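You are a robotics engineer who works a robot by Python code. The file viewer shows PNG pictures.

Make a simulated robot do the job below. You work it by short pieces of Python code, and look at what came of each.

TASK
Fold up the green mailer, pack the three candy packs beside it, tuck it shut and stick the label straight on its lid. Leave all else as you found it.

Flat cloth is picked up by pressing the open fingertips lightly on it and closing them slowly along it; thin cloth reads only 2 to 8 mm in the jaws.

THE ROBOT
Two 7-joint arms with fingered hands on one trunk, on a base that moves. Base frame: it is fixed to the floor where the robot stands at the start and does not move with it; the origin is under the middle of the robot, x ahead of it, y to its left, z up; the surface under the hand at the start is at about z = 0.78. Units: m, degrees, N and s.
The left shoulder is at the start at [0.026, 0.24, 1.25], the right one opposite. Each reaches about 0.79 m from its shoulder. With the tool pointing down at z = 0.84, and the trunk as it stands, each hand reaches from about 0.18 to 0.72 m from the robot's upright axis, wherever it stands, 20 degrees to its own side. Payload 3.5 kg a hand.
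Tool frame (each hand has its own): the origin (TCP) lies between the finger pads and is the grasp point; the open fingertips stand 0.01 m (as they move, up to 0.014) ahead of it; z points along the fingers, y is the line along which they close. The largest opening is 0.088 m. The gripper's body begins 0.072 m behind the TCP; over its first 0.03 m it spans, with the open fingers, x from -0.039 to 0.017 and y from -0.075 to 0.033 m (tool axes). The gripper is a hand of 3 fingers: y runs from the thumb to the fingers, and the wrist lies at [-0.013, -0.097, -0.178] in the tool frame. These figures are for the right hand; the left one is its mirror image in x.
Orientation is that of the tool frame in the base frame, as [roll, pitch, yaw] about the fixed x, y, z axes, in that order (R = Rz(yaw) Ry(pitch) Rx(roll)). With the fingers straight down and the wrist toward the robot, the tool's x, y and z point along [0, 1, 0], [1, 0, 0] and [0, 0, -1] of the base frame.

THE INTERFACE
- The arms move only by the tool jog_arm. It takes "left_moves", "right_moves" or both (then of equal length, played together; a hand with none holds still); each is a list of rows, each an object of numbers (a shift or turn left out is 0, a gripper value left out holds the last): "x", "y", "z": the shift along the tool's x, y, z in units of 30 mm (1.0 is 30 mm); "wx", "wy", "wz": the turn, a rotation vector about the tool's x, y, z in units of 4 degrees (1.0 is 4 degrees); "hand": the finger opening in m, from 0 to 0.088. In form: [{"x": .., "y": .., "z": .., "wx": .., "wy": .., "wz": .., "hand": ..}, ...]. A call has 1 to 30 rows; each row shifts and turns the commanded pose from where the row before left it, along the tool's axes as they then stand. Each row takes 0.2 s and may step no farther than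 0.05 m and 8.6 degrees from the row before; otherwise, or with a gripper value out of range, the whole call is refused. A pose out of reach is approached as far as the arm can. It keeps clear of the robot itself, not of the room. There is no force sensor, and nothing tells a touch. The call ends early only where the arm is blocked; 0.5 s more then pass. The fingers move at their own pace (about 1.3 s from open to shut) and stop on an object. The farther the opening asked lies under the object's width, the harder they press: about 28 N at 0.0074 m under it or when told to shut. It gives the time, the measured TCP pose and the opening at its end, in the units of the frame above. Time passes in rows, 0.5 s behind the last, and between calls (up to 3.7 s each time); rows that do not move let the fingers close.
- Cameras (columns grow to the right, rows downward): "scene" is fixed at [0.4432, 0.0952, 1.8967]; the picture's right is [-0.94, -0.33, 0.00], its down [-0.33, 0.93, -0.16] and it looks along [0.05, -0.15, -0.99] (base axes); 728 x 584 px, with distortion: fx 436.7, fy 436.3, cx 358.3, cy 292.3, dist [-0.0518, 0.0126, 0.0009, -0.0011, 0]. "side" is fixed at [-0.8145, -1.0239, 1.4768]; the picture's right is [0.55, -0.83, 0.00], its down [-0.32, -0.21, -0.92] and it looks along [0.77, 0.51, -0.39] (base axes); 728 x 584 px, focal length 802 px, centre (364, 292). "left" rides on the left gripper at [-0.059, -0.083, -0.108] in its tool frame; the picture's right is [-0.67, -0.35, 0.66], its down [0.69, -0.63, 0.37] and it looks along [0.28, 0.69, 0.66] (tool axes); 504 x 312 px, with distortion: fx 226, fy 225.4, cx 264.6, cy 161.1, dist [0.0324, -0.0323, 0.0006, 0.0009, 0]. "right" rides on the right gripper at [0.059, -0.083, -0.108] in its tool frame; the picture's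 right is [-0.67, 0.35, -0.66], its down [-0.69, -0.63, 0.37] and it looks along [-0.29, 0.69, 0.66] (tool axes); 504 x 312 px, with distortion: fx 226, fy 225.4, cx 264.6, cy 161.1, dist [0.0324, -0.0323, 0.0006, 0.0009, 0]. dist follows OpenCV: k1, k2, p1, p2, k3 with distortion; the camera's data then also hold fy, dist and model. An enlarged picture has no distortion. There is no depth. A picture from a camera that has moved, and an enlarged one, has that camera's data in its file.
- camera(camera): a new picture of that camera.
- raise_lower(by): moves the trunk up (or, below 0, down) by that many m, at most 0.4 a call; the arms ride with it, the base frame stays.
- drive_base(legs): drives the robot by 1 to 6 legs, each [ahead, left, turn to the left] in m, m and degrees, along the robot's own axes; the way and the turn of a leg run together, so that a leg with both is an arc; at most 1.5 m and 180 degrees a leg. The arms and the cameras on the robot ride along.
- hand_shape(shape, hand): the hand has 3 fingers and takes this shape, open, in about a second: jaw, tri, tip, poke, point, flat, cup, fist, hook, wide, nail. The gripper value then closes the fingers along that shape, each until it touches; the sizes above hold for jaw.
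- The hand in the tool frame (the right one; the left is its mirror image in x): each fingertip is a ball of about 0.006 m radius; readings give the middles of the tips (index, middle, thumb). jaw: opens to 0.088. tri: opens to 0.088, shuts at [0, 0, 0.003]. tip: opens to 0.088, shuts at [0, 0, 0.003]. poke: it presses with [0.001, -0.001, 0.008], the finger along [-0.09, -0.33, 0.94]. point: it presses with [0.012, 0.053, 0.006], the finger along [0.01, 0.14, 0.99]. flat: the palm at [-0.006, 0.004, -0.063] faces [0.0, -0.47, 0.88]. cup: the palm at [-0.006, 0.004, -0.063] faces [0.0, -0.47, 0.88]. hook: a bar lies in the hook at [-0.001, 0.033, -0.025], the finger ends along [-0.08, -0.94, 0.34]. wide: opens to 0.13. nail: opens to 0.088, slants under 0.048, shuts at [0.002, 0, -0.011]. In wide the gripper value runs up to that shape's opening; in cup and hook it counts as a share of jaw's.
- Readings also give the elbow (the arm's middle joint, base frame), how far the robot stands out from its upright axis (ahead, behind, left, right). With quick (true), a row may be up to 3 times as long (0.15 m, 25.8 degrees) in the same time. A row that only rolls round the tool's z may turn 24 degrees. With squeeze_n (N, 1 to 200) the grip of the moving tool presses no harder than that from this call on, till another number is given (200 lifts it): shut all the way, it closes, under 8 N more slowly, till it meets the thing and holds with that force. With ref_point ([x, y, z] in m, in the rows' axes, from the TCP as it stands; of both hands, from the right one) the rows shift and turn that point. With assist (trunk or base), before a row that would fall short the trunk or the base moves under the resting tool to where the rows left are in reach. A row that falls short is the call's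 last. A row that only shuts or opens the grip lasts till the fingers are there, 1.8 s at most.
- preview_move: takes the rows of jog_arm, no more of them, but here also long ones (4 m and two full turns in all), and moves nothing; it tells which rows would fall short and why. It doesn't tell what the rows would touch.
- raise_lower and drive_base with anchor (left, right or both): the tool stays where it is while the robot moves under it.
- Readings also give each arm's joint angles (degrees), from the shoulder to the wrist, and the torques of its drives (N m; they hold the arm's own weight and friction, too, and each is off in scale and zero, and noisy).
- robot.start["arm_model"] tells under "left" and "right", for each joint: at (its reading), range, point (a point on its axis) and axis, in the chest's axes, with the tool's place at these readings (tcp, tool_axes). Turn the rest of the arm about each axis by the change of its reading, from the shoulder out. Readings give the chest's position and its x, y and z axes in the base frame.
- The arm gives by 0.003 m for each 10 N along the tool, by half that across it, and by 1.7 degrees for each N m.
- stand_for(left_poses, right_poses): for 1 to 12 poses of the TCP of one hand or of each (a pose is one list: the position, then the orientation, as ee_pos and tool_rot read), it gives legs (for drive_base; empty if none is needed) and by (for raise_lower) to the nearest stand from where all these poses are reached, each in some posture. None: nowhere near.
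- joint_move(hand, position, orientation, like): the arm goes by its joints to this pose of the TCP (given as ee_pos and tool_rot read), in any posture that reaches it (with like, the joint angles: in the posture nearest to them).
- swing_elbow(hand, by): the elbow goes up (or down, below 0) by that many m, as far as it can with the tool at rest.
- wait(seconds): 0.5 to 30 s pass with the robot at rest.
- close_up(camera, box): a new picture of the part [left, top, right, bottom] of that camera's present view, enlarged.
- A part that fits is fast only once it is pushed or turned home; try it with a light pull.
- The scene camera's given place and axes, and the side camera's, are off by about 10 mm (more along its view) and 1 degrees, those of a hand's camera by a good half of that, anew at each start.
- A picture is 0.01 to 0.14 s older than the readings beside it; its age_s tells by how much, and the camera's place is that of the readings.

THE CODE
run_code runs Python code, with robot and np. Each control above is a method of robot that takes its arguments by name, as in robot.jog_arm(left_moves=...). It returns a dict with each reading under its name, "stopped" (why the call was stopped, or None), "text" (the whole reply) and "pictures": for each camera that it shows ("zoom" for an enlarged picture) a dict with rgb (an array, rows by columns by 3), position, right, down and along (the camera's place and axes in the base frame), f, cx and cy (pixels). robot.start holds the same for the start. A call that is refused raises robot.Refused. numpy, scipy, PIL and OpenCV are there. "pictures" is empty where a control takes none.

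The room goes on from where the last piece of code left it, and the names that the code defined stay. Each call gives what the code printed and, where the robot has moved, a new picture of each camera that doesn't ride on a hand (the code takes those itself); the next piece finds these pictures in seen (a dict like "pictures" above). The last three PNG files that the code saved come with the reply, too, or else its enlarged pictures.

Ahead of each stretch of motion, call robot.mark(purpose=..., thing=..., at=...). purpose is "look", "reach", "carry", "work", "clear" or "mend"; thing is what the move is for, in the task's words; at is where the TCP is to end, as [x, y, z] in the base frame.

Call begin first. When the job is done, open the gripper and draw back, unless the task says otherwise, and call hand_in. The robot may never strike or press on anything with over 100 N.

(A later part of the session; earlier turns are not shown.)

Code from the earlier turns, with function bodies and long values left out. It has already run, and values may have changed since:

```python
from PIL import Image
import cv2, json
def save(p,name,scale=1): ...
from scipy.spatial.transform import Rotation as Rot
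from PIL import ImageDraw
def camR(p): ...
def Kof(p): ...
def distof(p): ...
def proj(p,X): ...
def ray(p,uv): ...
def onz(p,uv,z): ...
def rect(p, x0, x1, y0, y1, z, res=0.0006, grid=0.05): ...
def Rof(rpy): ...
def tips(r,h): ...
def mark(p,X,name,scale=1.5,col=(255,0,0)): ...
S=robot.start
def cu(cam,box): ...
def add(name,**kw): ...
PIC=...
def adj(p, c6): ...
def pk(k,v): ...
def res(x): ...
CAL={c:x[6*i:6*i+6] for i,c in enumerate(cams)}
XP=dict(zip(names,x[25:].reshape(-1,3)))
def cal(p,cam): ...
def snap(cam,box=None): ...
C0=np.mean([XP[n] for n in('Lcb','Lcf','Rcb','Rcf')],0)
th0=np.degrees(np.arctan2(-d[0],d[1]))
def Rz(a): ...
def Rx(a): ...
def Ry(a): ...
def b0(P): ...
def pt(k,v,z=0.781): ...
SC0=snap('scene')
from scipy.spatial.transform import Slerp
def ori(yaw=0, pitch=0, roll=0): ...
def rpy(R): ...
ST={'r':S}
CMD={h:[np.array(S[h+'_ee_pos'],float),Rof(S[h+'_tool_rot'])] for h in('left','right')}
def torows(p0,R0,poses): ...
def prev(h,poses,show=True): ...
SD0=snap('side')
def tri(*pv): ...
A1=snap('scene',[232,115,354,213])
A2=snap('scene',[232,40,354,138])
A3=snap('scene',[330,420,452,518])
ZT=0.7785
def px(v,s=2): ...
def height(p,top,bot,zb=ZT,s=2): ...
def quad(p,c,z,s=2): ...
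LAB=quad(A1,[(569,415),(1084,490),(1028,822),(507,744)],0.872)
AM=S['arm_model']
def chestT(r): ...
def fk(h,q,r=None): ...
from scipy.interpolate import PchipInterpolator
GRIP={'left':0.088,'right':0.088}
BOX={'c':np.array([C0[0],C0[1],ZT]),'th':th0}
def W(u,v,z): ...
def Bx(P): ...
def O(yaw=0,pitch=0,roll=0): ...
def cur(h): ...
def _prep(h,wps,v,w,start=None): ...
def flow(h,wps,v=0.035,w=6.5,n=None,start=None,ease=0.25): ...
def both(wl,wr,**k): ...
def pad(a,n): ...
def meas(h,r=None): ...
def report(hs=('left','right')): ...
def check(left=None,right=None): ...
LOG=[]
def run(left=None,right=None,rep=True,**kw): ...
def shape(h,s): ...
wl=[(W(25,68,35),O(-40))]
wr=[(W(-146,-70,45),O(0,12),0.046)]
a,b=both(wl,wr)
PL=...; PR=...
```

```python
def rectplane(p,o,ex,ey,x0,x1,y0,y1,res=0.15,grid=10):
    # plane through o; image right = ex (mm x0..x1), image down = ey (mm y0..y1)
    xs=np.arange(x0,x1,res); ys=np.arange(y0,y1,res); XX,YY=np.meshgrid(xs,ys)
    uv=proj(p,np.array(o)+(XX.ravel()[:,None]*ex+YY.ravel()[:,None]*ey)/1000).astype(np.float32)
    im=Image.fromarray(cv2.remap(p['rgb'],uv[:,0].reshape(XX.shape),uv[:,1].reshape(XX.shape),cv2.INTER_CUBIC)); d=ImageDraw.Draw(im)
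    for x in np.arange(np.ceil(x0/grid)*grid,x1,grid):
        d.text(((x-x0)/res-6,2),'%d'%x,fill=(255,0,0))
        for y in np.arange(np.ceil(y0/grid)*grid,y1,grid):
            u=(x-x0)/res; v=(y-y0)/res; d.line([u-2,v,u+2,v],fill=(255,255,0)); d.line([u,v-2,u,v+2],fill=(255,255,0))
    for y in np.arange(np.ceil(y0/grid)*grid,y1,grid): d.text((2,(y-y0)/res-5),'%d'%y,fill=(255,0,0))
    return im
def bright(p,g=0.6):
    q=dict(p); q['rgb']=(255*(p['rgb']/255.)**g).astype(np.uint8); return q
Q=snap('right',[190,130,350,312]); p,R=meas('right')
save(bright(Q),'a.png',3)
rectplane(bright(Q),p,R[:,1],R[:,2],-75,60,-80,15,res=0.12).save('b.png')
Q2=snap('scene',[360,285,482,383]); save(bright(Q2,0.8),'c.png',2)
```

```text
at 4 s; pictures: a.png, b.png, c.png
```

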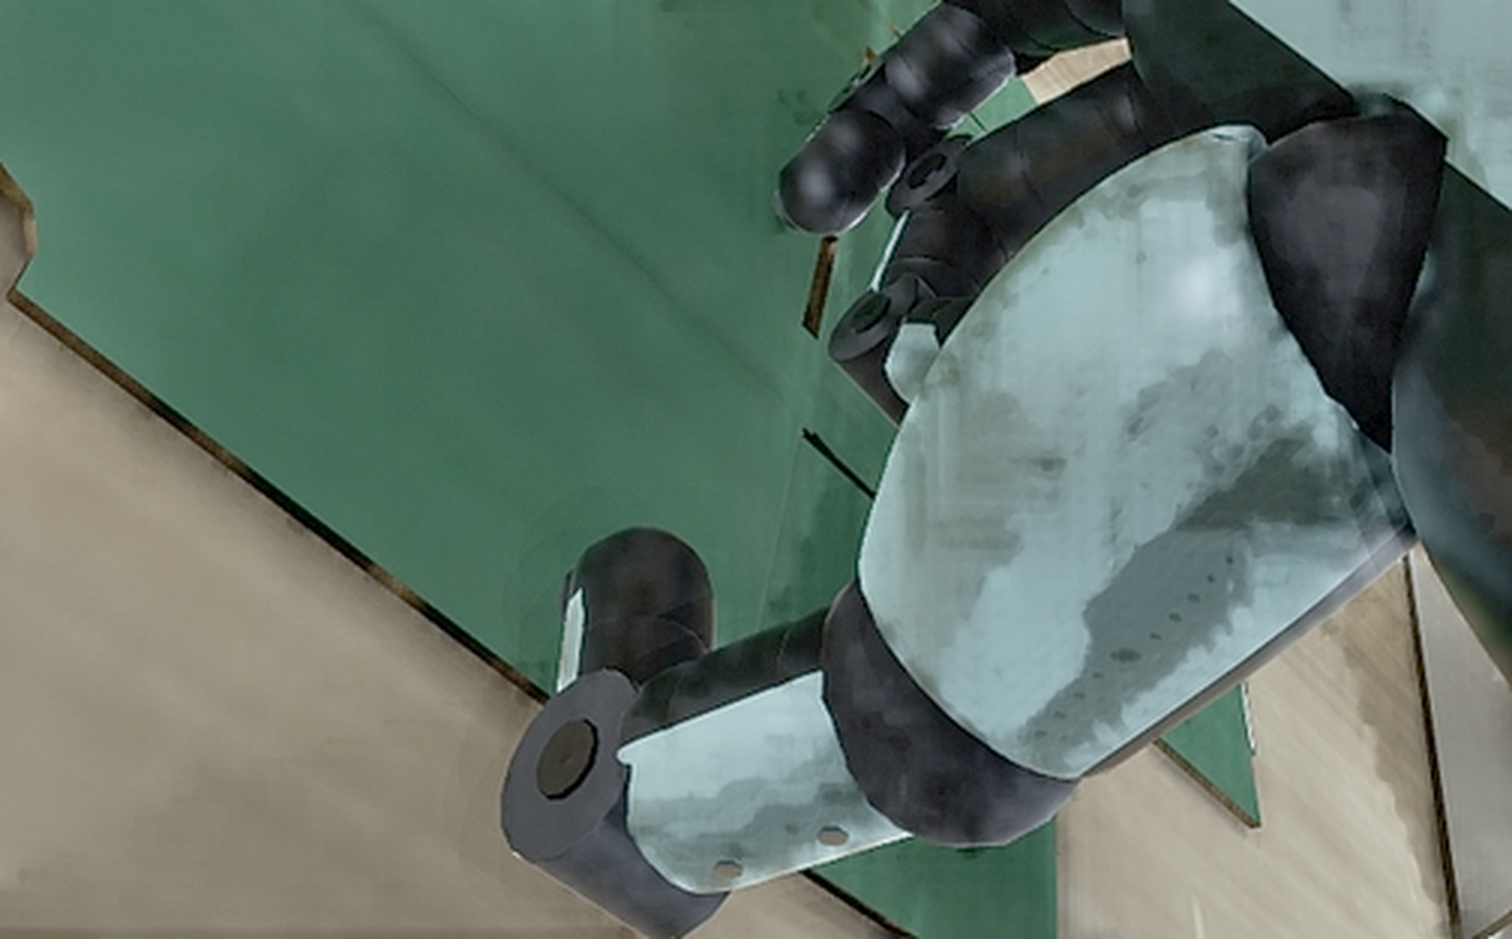

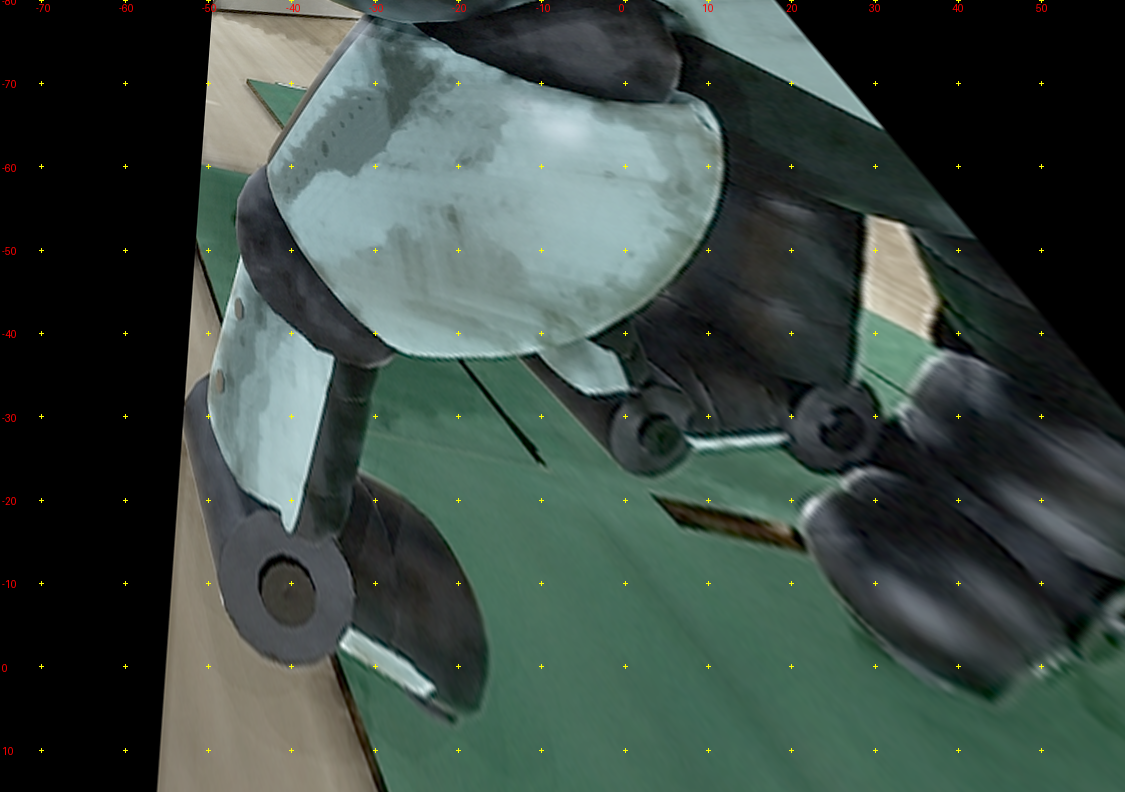

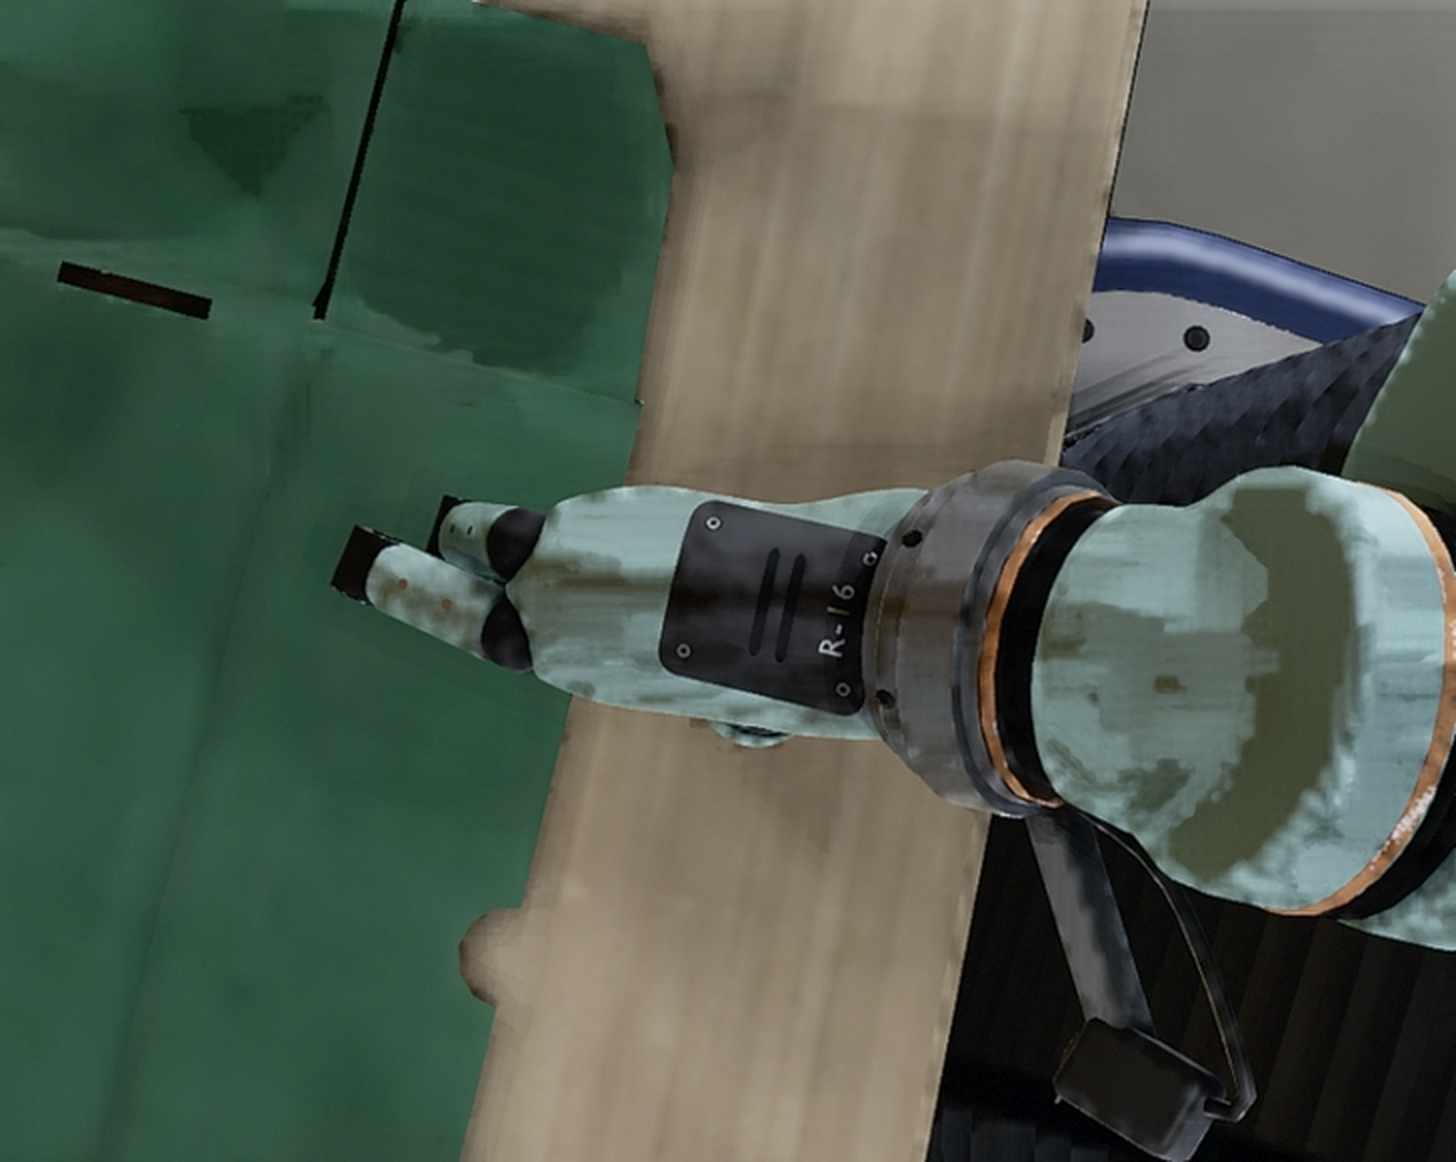

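```python
NAIL=np.array([0,-0.026,-0.0025])
def at(P,R,off): return np.array(P)-R@off
Rr=O(0,12)
a,b=both([(W(25,68,8.5),None)],[(at(W(-166,-70,4),Rr,NAIL),Rr)],v=0.012,ease=0.5)
robot.mark(purpose='reach',thing='green mailer, base and front wall',at=list(b[-1][0]))
r=run(a,b); print(r['left_fingertips'],r['right_fingertips'])
Q=snap('right',[170,200,350,312]); save(bright(Q),'a.png',2.5)
Q2=snap('left'); save(bright(Q2),'b.png',2)
p,R=meas('right'); print(Bx(p+R@NAIL))
```

```text
left tcp [23.4 66.7 12.3] err [-1.6 -1.3  3.8] [-0.6 -0.7  0. ] open 0.0873 tips [[57.2, 31.5, 11.2], [67.7, 41.8, 9.9], [-15.1, 99.2, 10.2]]
   q [22.4, 23.6, -22.9, 80.2, 55.6, -61.9, 1.0] tau [7.42, 2.31, 1.44, 1.9, -0.05, -0.32, -0.03] elbow [0.1571, 0.3392, 0.9948]
right tcp [-140.7  -71.     8.6] err [-0.6 -1.   1.6] [ 0.2 -0.2 -0.2] open 0.0455 tips [[-115.9, -71.5, 24.6], [-151.7, -78.5, 46.6], [-172.8, -71.1, 13.1]]
   q [15.1, 9.9, -64.1, 96.2, -5.7, -85.9, 96.1] tau [6.13, -3.09, 2.18, 4.1, -0.28, -0.14, 0.09] elbow [0.1035, -0.2606, 0.9577]
t 5.1 chest [-0.0163, 0.0, 1.2502] base [-0.0015, -0.0044, 0.2]
[[-0.0053, 0.0485, 0.0019], [0.0093, 0.0499, 0.0032], [0.0002, -0.0504, 0.0013]] [[-0.0004, 0.0276, -0.0104], [-0.0074, -0.0027, -0.0395], [-0.0002, -0.0305, -0.0112]]
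[-166.59554035  -70.87240878    5.54911362]
at 5 s; pictures: scene, side, a.png, b.png
```

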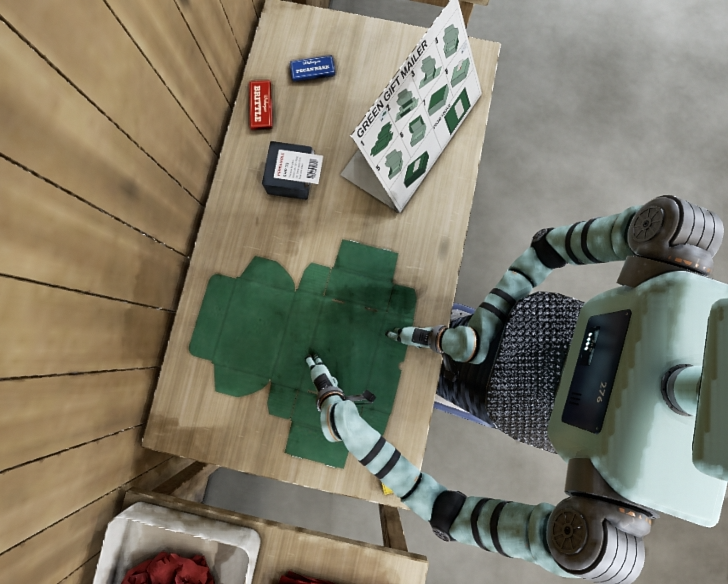

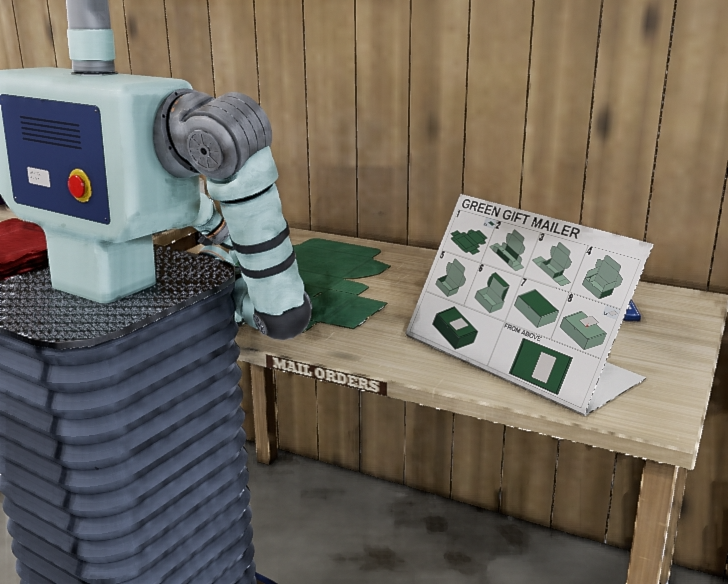

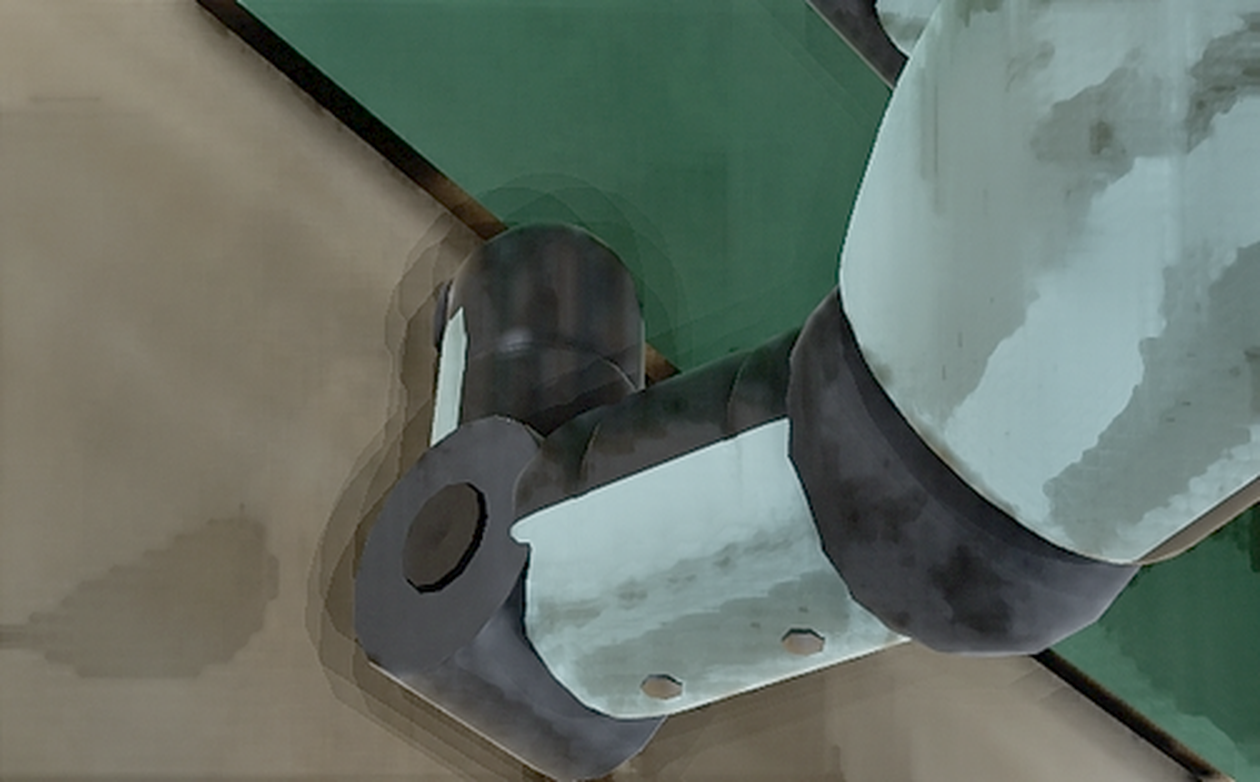

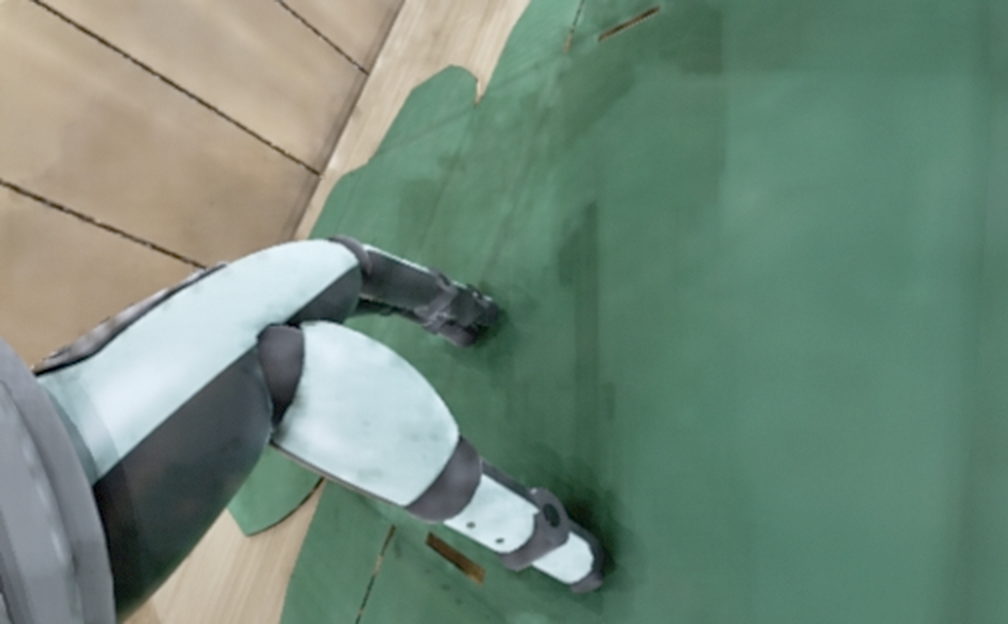

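```python
def N(u,v,z,R=None,g=None,off=None):
    return (at(W(u,v,z),R,NAIL if off is None else off),R,g)
b=[N(-164,-70,0,Rr,0.046),N(-162,-70,-1.8,Rr,0.046),N(-159,-70,-1.8,Rr,0.046),N(-156,-70,-1.8,Rr,0.046),N(-153.5,-70,-1.8,Rr,0.046)]
robot.mark(purpose='work',thing='green mailer, front wall',at=list(b[-1][0]))
r=run(None,b); report(['left']); print(r['left_fingertips'],r['right_fingertips'])
Q=snap('right',[170,200,350,312]); save(bright(Q),'a.png',2.5)
p,R=meas('right'); print(Bx(p+R@NAIL))
def top(box=[170,220,440,480],z=0.7815,name='b.png',ur=(-200,400),vr=(-320,320),res=0.55):
    p=snap('scene',box); Rb=Rz(BOX['th'])
    rectplane(p,[BOX['c'][0],BOX['c'][1],z],-Rb[:,1],-Rb[:,0],-vr[1],-vr[0],-ur[1],-ur[0],res=res,grid=50).save(name); return p
T=top()
```

```text
right tcp [-129.1  -70.1    4.2] err [-1.5 -0.1  3. ] [ 0.2  0.  -0.2] open 0.0459 tips [[-104.2, -70.7, 20.1], [-139.9, -77.6, 42.2], [-161.2, -70.3, 8.8]]
   q [16.6, 9.4, -63.3, 93.7, -5.1, -84.1, 95.6] tau [7.03, -2.73, 2.8, 3.65, -0.59, -0.03, 0.18] elbow [0.1136, -0.258, 0.96]
t 6.5 chest [-0.0172, 0.0018, 1.2499] base [-0.0015, -0.0044, 0.2]
left tcp [23.5 66.7 12.3] err [-1.5 -1.3  3.8] [-0.6 -0.7  0.2] open 0.0879 tips [[57.4, 31.6, 11.2], [69.9, 41.4, 10.2], [-15.1, 99.1, 10.2]]
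   q [22.4, 23.6, -22.9, 80.1, 55.4, -61.7, 0.9] tau [6.7, 2.4, 0.95, 2.49, 0.13, -0.44, -0.01] elbow [0.1606, 0.3371, 0.9976]
t 6.5 chest [-0.0172, 0.0018, 1.2499] base [-0.0015, -0.0044, 0.2]
[[-0.0053, 0.0485, 0.0019], [0.0102, 0.0518, 0.0029], [0.0002, -0.0504, 0.0013]] [[-0.0004, 0.0276, -0.0104], [-0.0074, -0.0027, -0.0395], [-0.0002, -0.0305, -0.0112]]
[-155.00992042  -70.05405051    1.23968308]
at 7 s; pictures: scene, side, a.png, b.png
```

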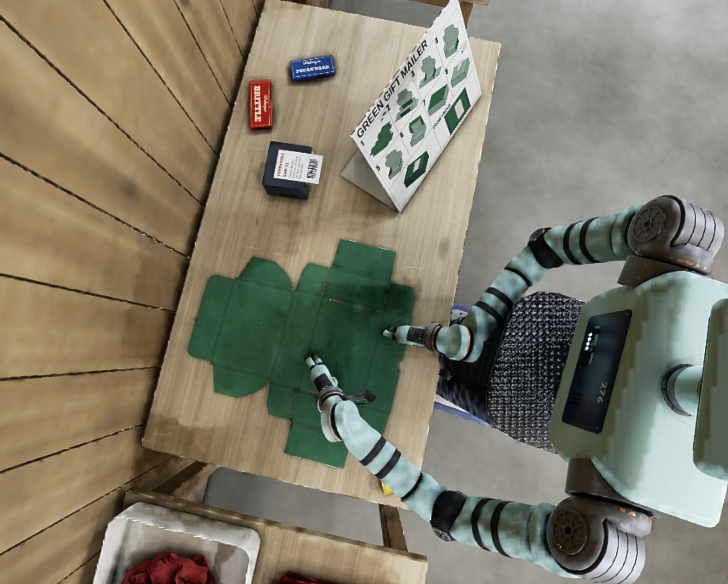

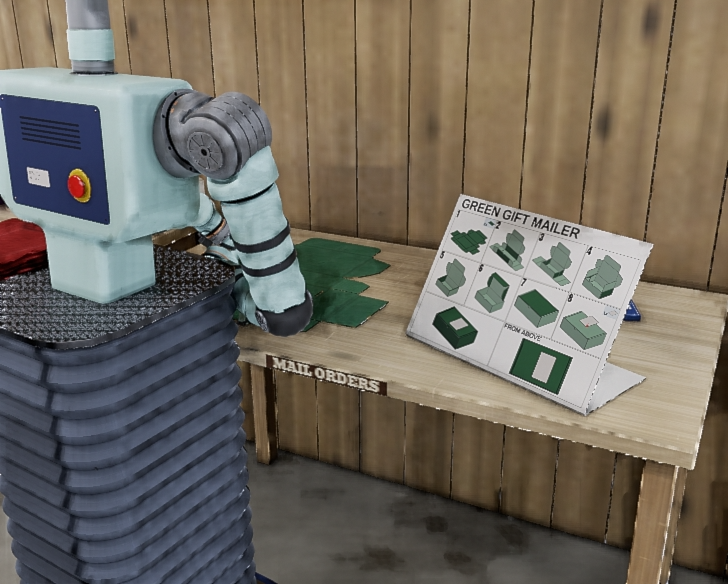

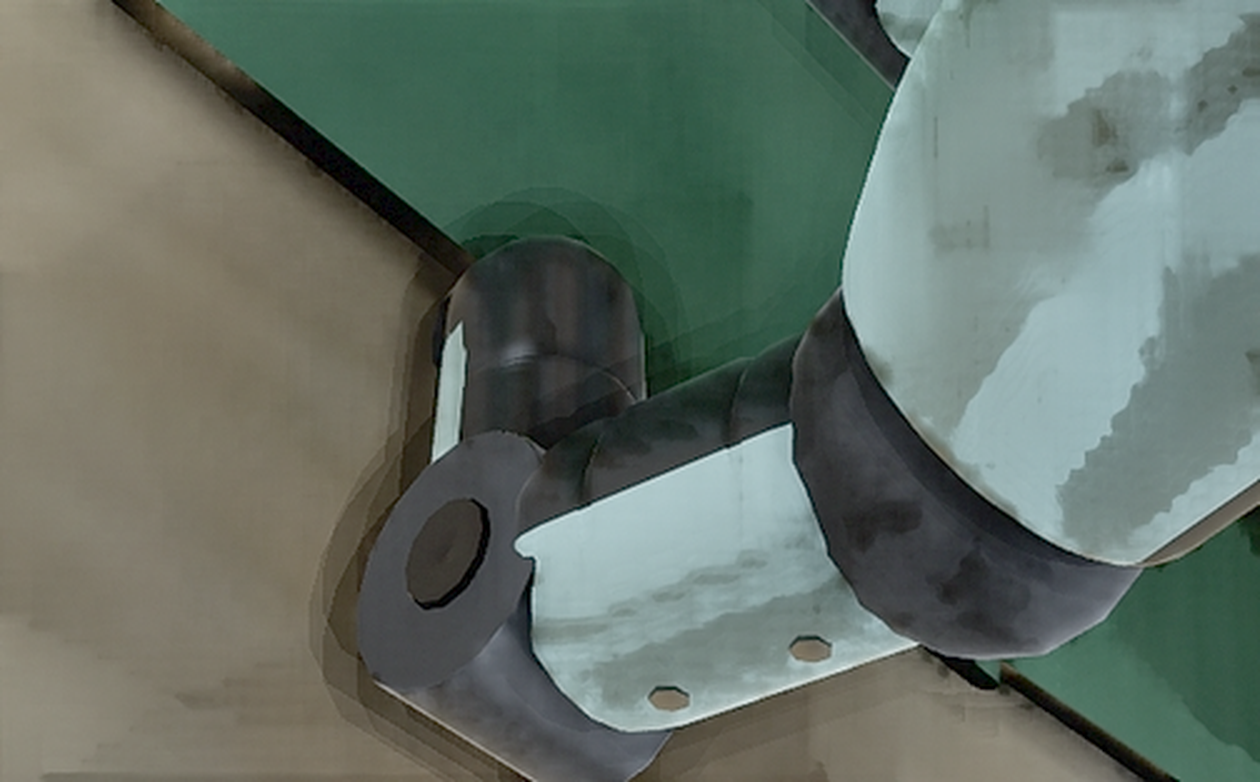

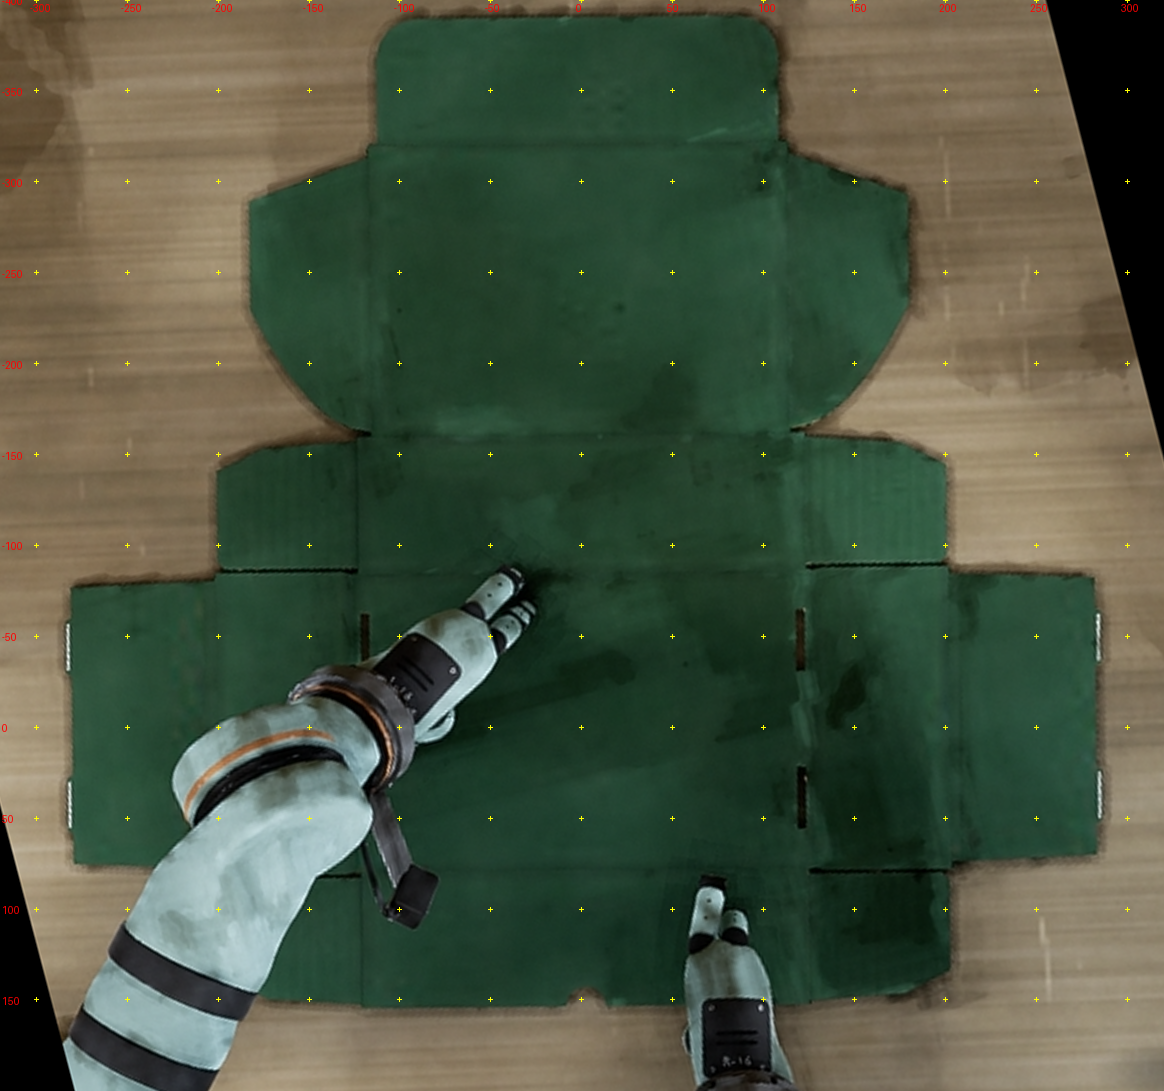

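```python
def shiftbox(du,dv,dth):
    BOX['c']=W(du,dv,0); BOX['th']+=dth
shiftbox(3.6,-0.5,0.67)
pn=Bx(CMD['right'][0]+Rr@NAIL); print(pn)
def arcF(phi,rad=76.,du=-1.0,dz=-2.5): return (-81-rad*np.cos(np.radians(phi))+du, pn[1], 2+rad*np.sin(np.radians(phi))+dz)
b=[N(*arcF(f),Rr,0.046) for f in (1.5,4,8,13,19,25,30)]
robot.mark(purpose='work',thing='green mailer, front wall',at=list(b[-1][0]))
r=run(None,b)
Q=snap('right'); save(bright(Q),'a.png',2.5)
p,R=meas('right'); print(Bx(p+R@NAIL))
T=top()
```

```text
[-157.90195302  -67.6582089    -1.8       ]
right tcp [-122.8  -68.3   41.4] err [-1.  -0.4  0.9] [ 0.2 -0.1 -0.2] open 0.0451 tips [[-98.0, -69.1, 57.4], [-133.9, -75.7, 79.4], [-153.4, -66.3, 46.1]]
   q [17.2, 9.0, -60.2, 100.0, -0.5, -90.1, 91.8] tau [6.64, -3.91, 2.23, 4.0, -0.28, -0.08, 0.09] elbow [0.1183, -0.2573, 0.96]
t 8.4 chest [-0.0155, 0.0008, 1.2501] base [-0.0015, -0.0044, 0.2]
[-148.78668513  -67.92858397   38.39439377]
at 8 s; pictures: scene, side, a.png, b.png
```

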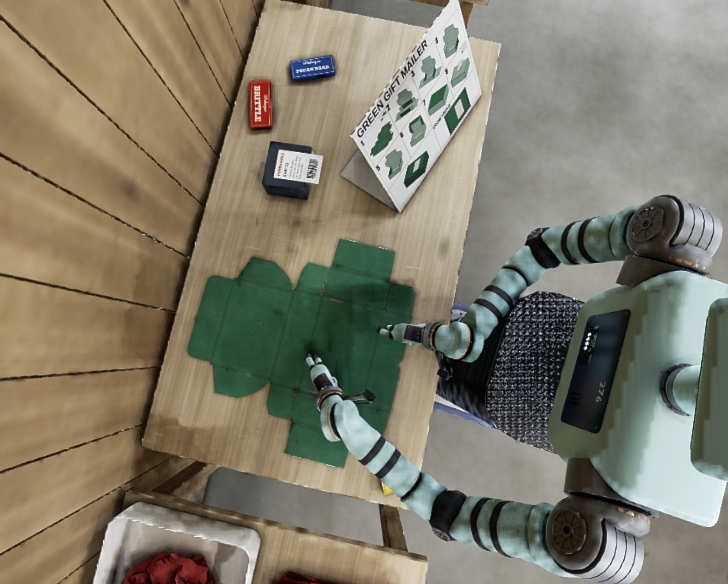

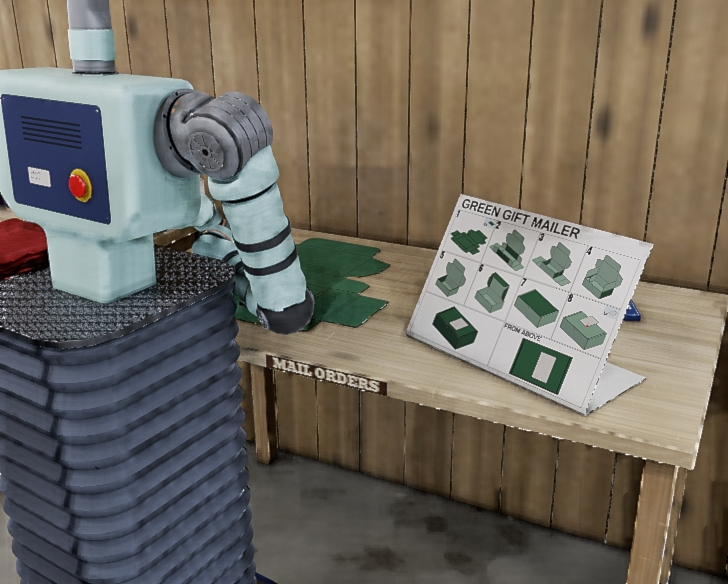

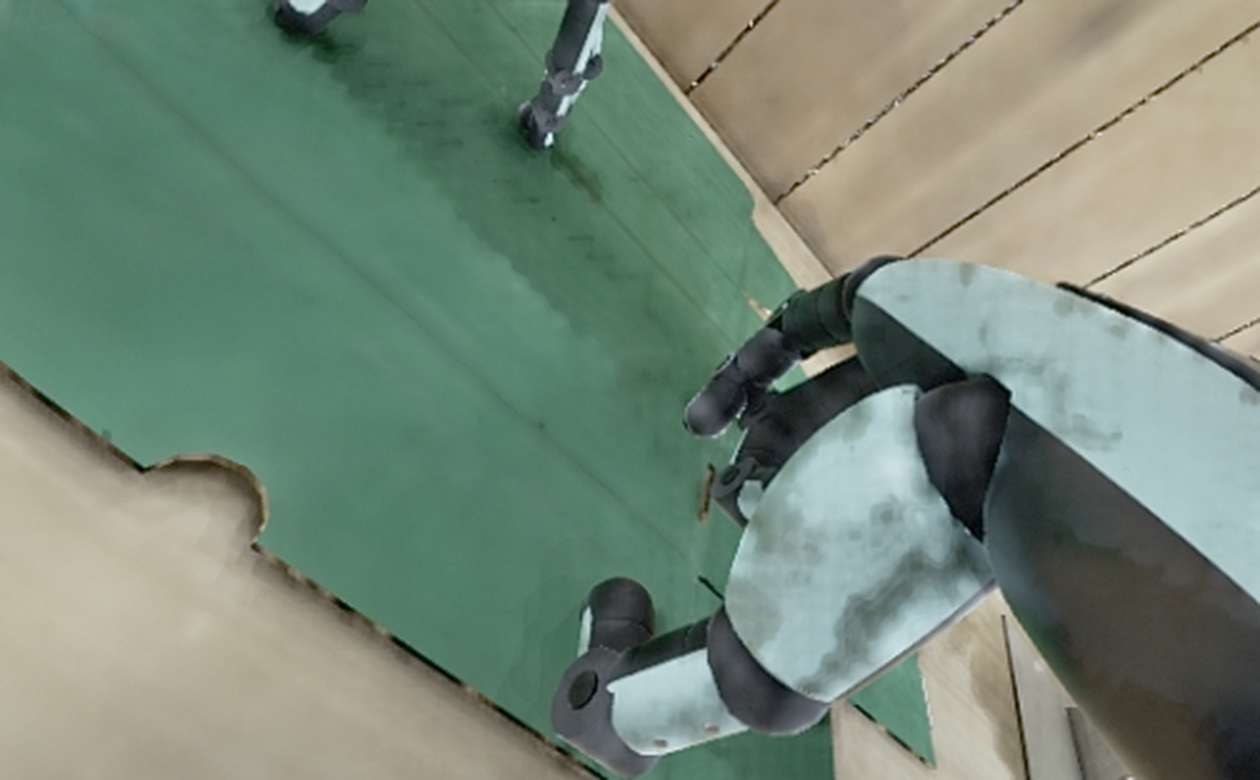

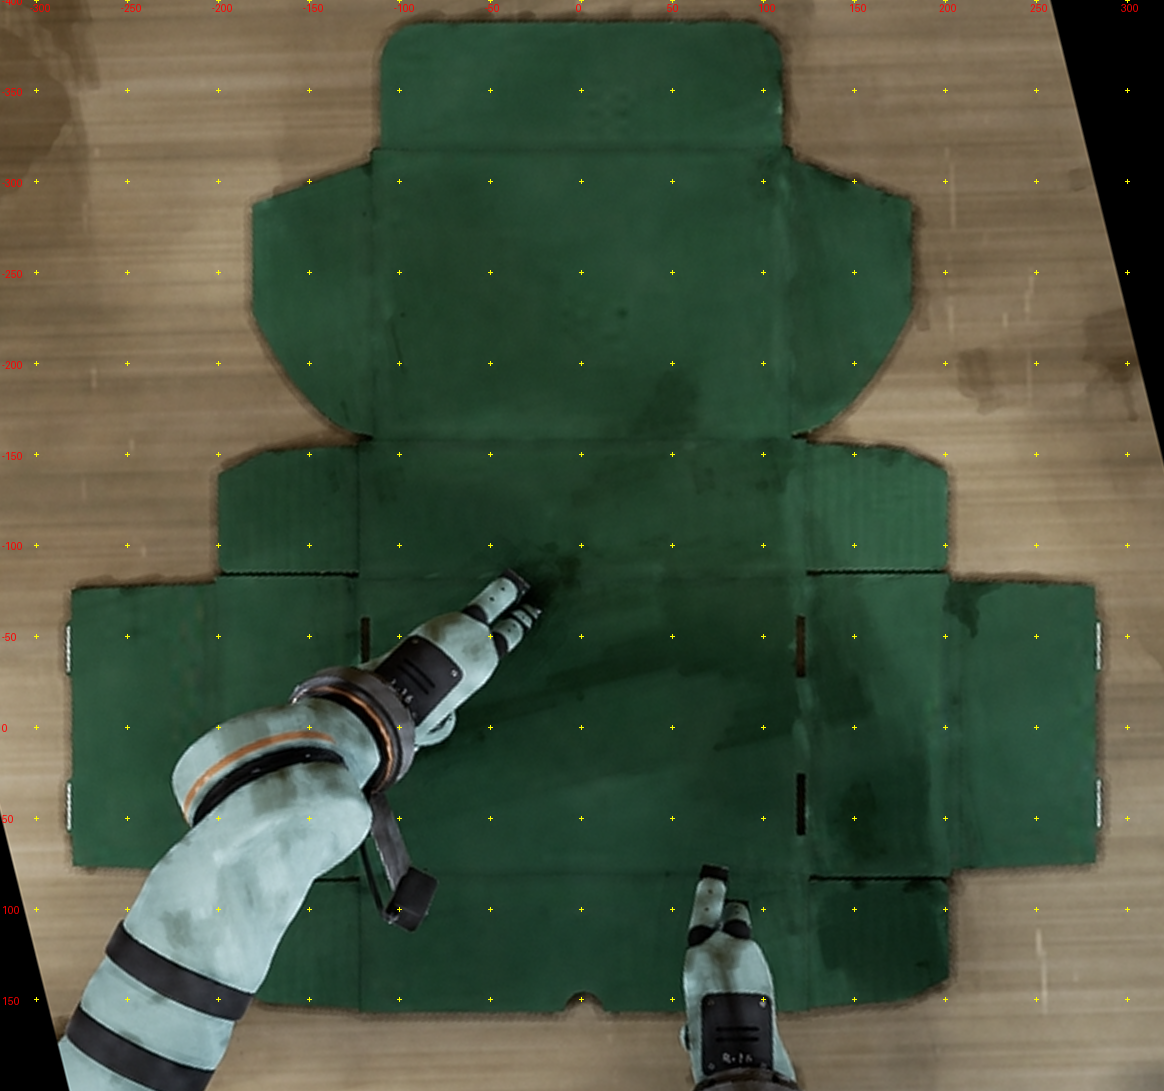

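```python
Qn=snap('right',[170,200,350,312]); p,R=meas('right')
def recam(Q,h,r):
    # same camera, at the hand pose of reading r
    p,R=meas(h); p2,R2=meas(h,r); M=R2@R.T; q=dict(Q)
    q['position']=p2+M@(Q['position']-p)
    for k in('right','down','along'): q[k]=M@Q[k]
    return q
Qc=recam(Qn,'right',LOG[2]); Qb=recam(Qn,'right',LOG[1])
print('contact: bottom edge',Bx(onz(Qc,px([(112,0),(453,280),(975,688)],2.5),ZT+0.0008)))
print('contact: top edge',Bx(onz(Qc,px([(160,0),(468,253),(1000,665)],2.5),ZT+0.0036)))
print('before: bottom edge',Bx(onz(Qb,px([(197,0),(485,238),(1030,655)],2.5),ZT+0.0008)))
print('before: top edge',Bx(onz(Qb,px([(237,0),(508,230),(1050,650)],2.5),ZT+0.0036)))
print(Bx(onz(Qc,px([(437,360),(440,310)],2.5),ZT+0.0012)), Bx(tips(LOG[2],'right')[2]))
print(ST['r']['right_fingertips'])
Qz=snap('right',[215,222,299,274]); save(bright(Qz,0.5),'a.png',2.5)
Qz2=snap('right',[250,140,334,192]); save(bright(Qz2,0.5),'b.png',2.5)
```

```text
contact: bottom edge [[-155.22740911  -33.37820863    0.8       ]
 [-155.82642211  -65.76596546    0.8       ]
 [-155.35004257 -127.48899551    0.8       ]]
contact: top edge [[-154.99011044  -35.45988188    3.6       ]
 [-155.34422631  -64.57804714    3.6       ]
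 [-154.11504768 -127.18625917    3.6       ]]
before: bottom edge [[-158.77547038  -40.19357483    0.8       ]
 [-159.09328721  -70.37203043    0.8       ]
 [-156.84590981 -141.5923785     0.8       ]]
before: top edge [[-158.79072019  -42.00431586    3.6       ]
 [-159.38648336  -70.46848307    3.6       ]
 [-157.28975179 -140.85517054    3.6       ]]
[[-162.17144179  -66.52916918    1.2       ]
 [-158.81435831  -65.37513374    1.2       ]] [-165.62555212  -67.8298857     8.81322032]
[[-0.0004, 0.0276, -0.0104], [-0.0074, -0.0027, -0.0395], [0.0016, -0.0289, -0.011]]
at 8 s; pictures: a.png, b.png
```

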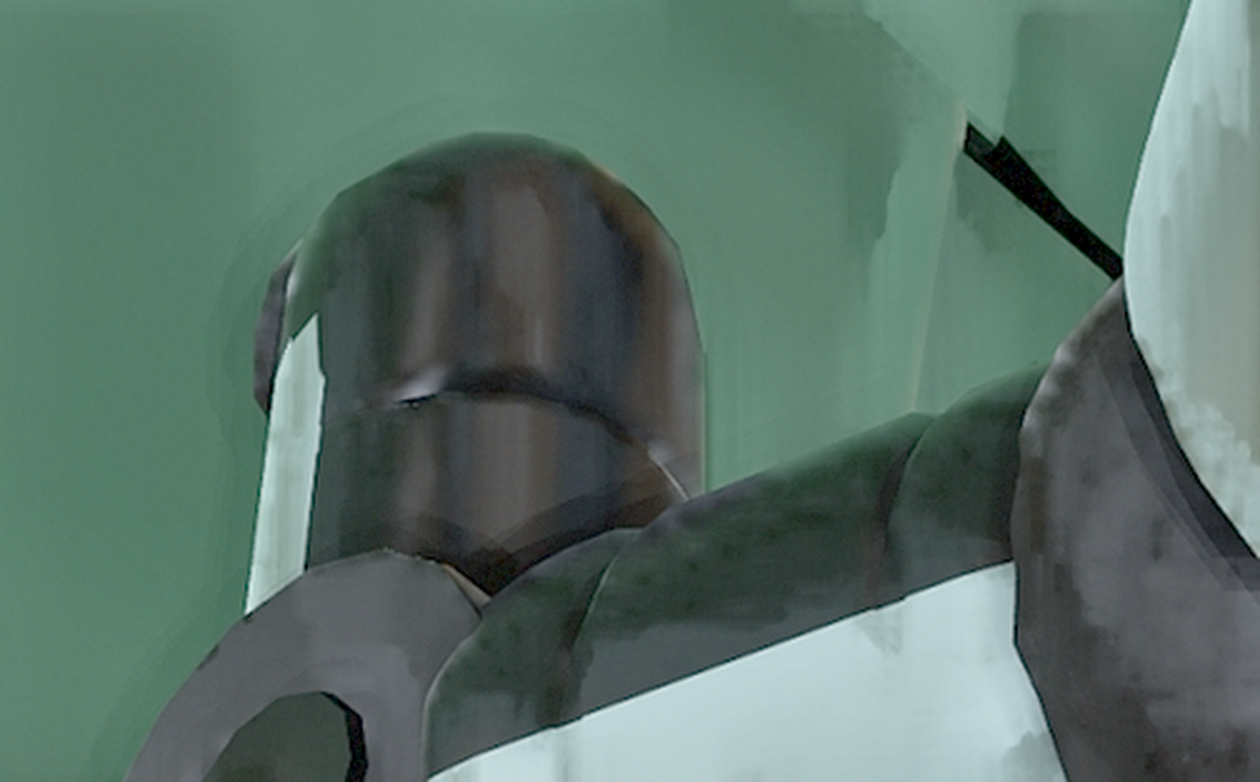

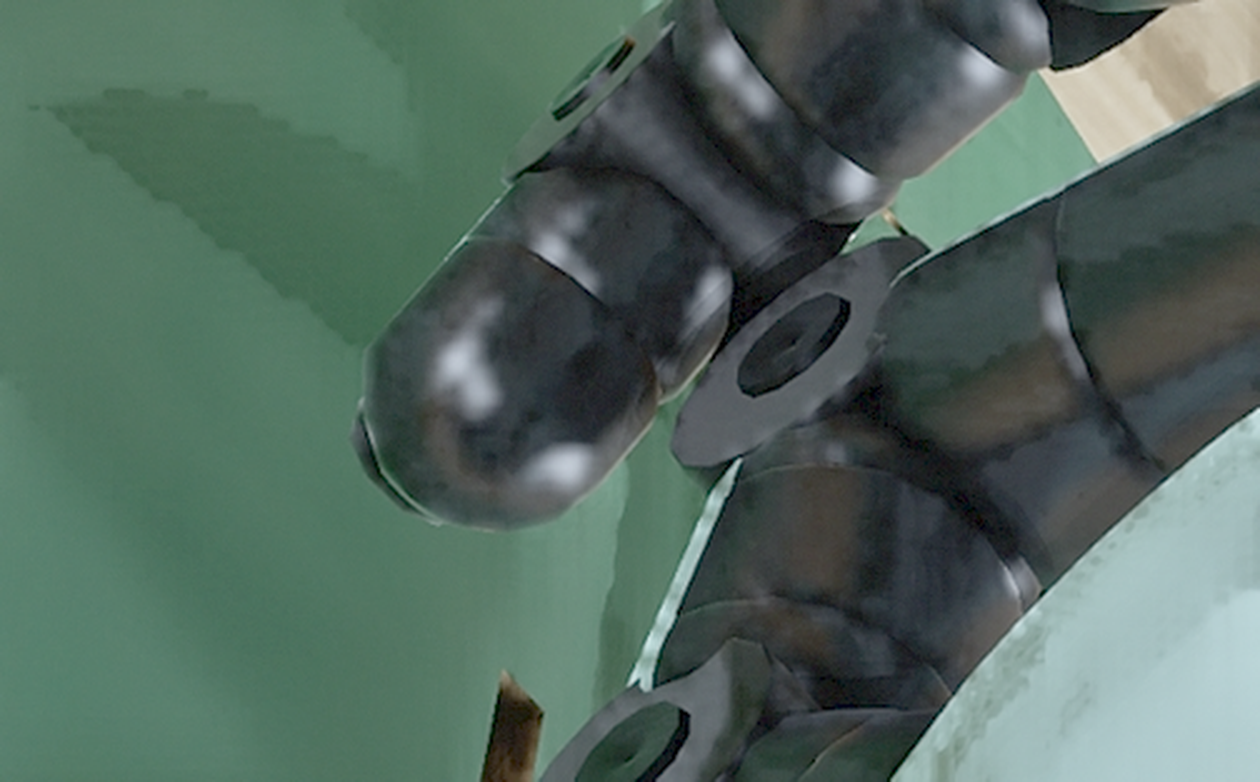

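```python
def unadj(q,c6):
    R=Rot.from_rotvec(c6[3:]).as_matrix()@camR(q); p=dict(q); p['right'],p['down'],p['along']=R
    p['position']=np.array(q['position'])-c6[:3]@R; return p
PIC['PL']=(unadj(PL,CAL['left']),2,'left'); PIC['PR']=(unadj(PR,CAL['right']),2,'right')
def showpts(p,X,name,s=3):
    im=Image.fromarray(bright(p)['rgb']); im=im.resize((im.width*s,im.height*s),Image.LANCZOS); d=ImageDraw.Draw(im)
    for n,P in X.items():
        u,v=(proj(p,P)[0]+0.5)*s
        d.ellipse([u-3,v-3,u+3,v+3],outline=(255,0,0)); d.text((u+5,v),n,fill=(255,255,0))
    im.save(name)
XP['na']=pt('T2',(1366,196)); XP['nb']=pt('T2',(1388,115)); XP['Rwf']=pt('T1',(1338,945))
showpts(PL,XP,'a.png'); showpts(PR,XP,'b.png')
```

```text
at 8 s; pictures: a.png, b.png
```

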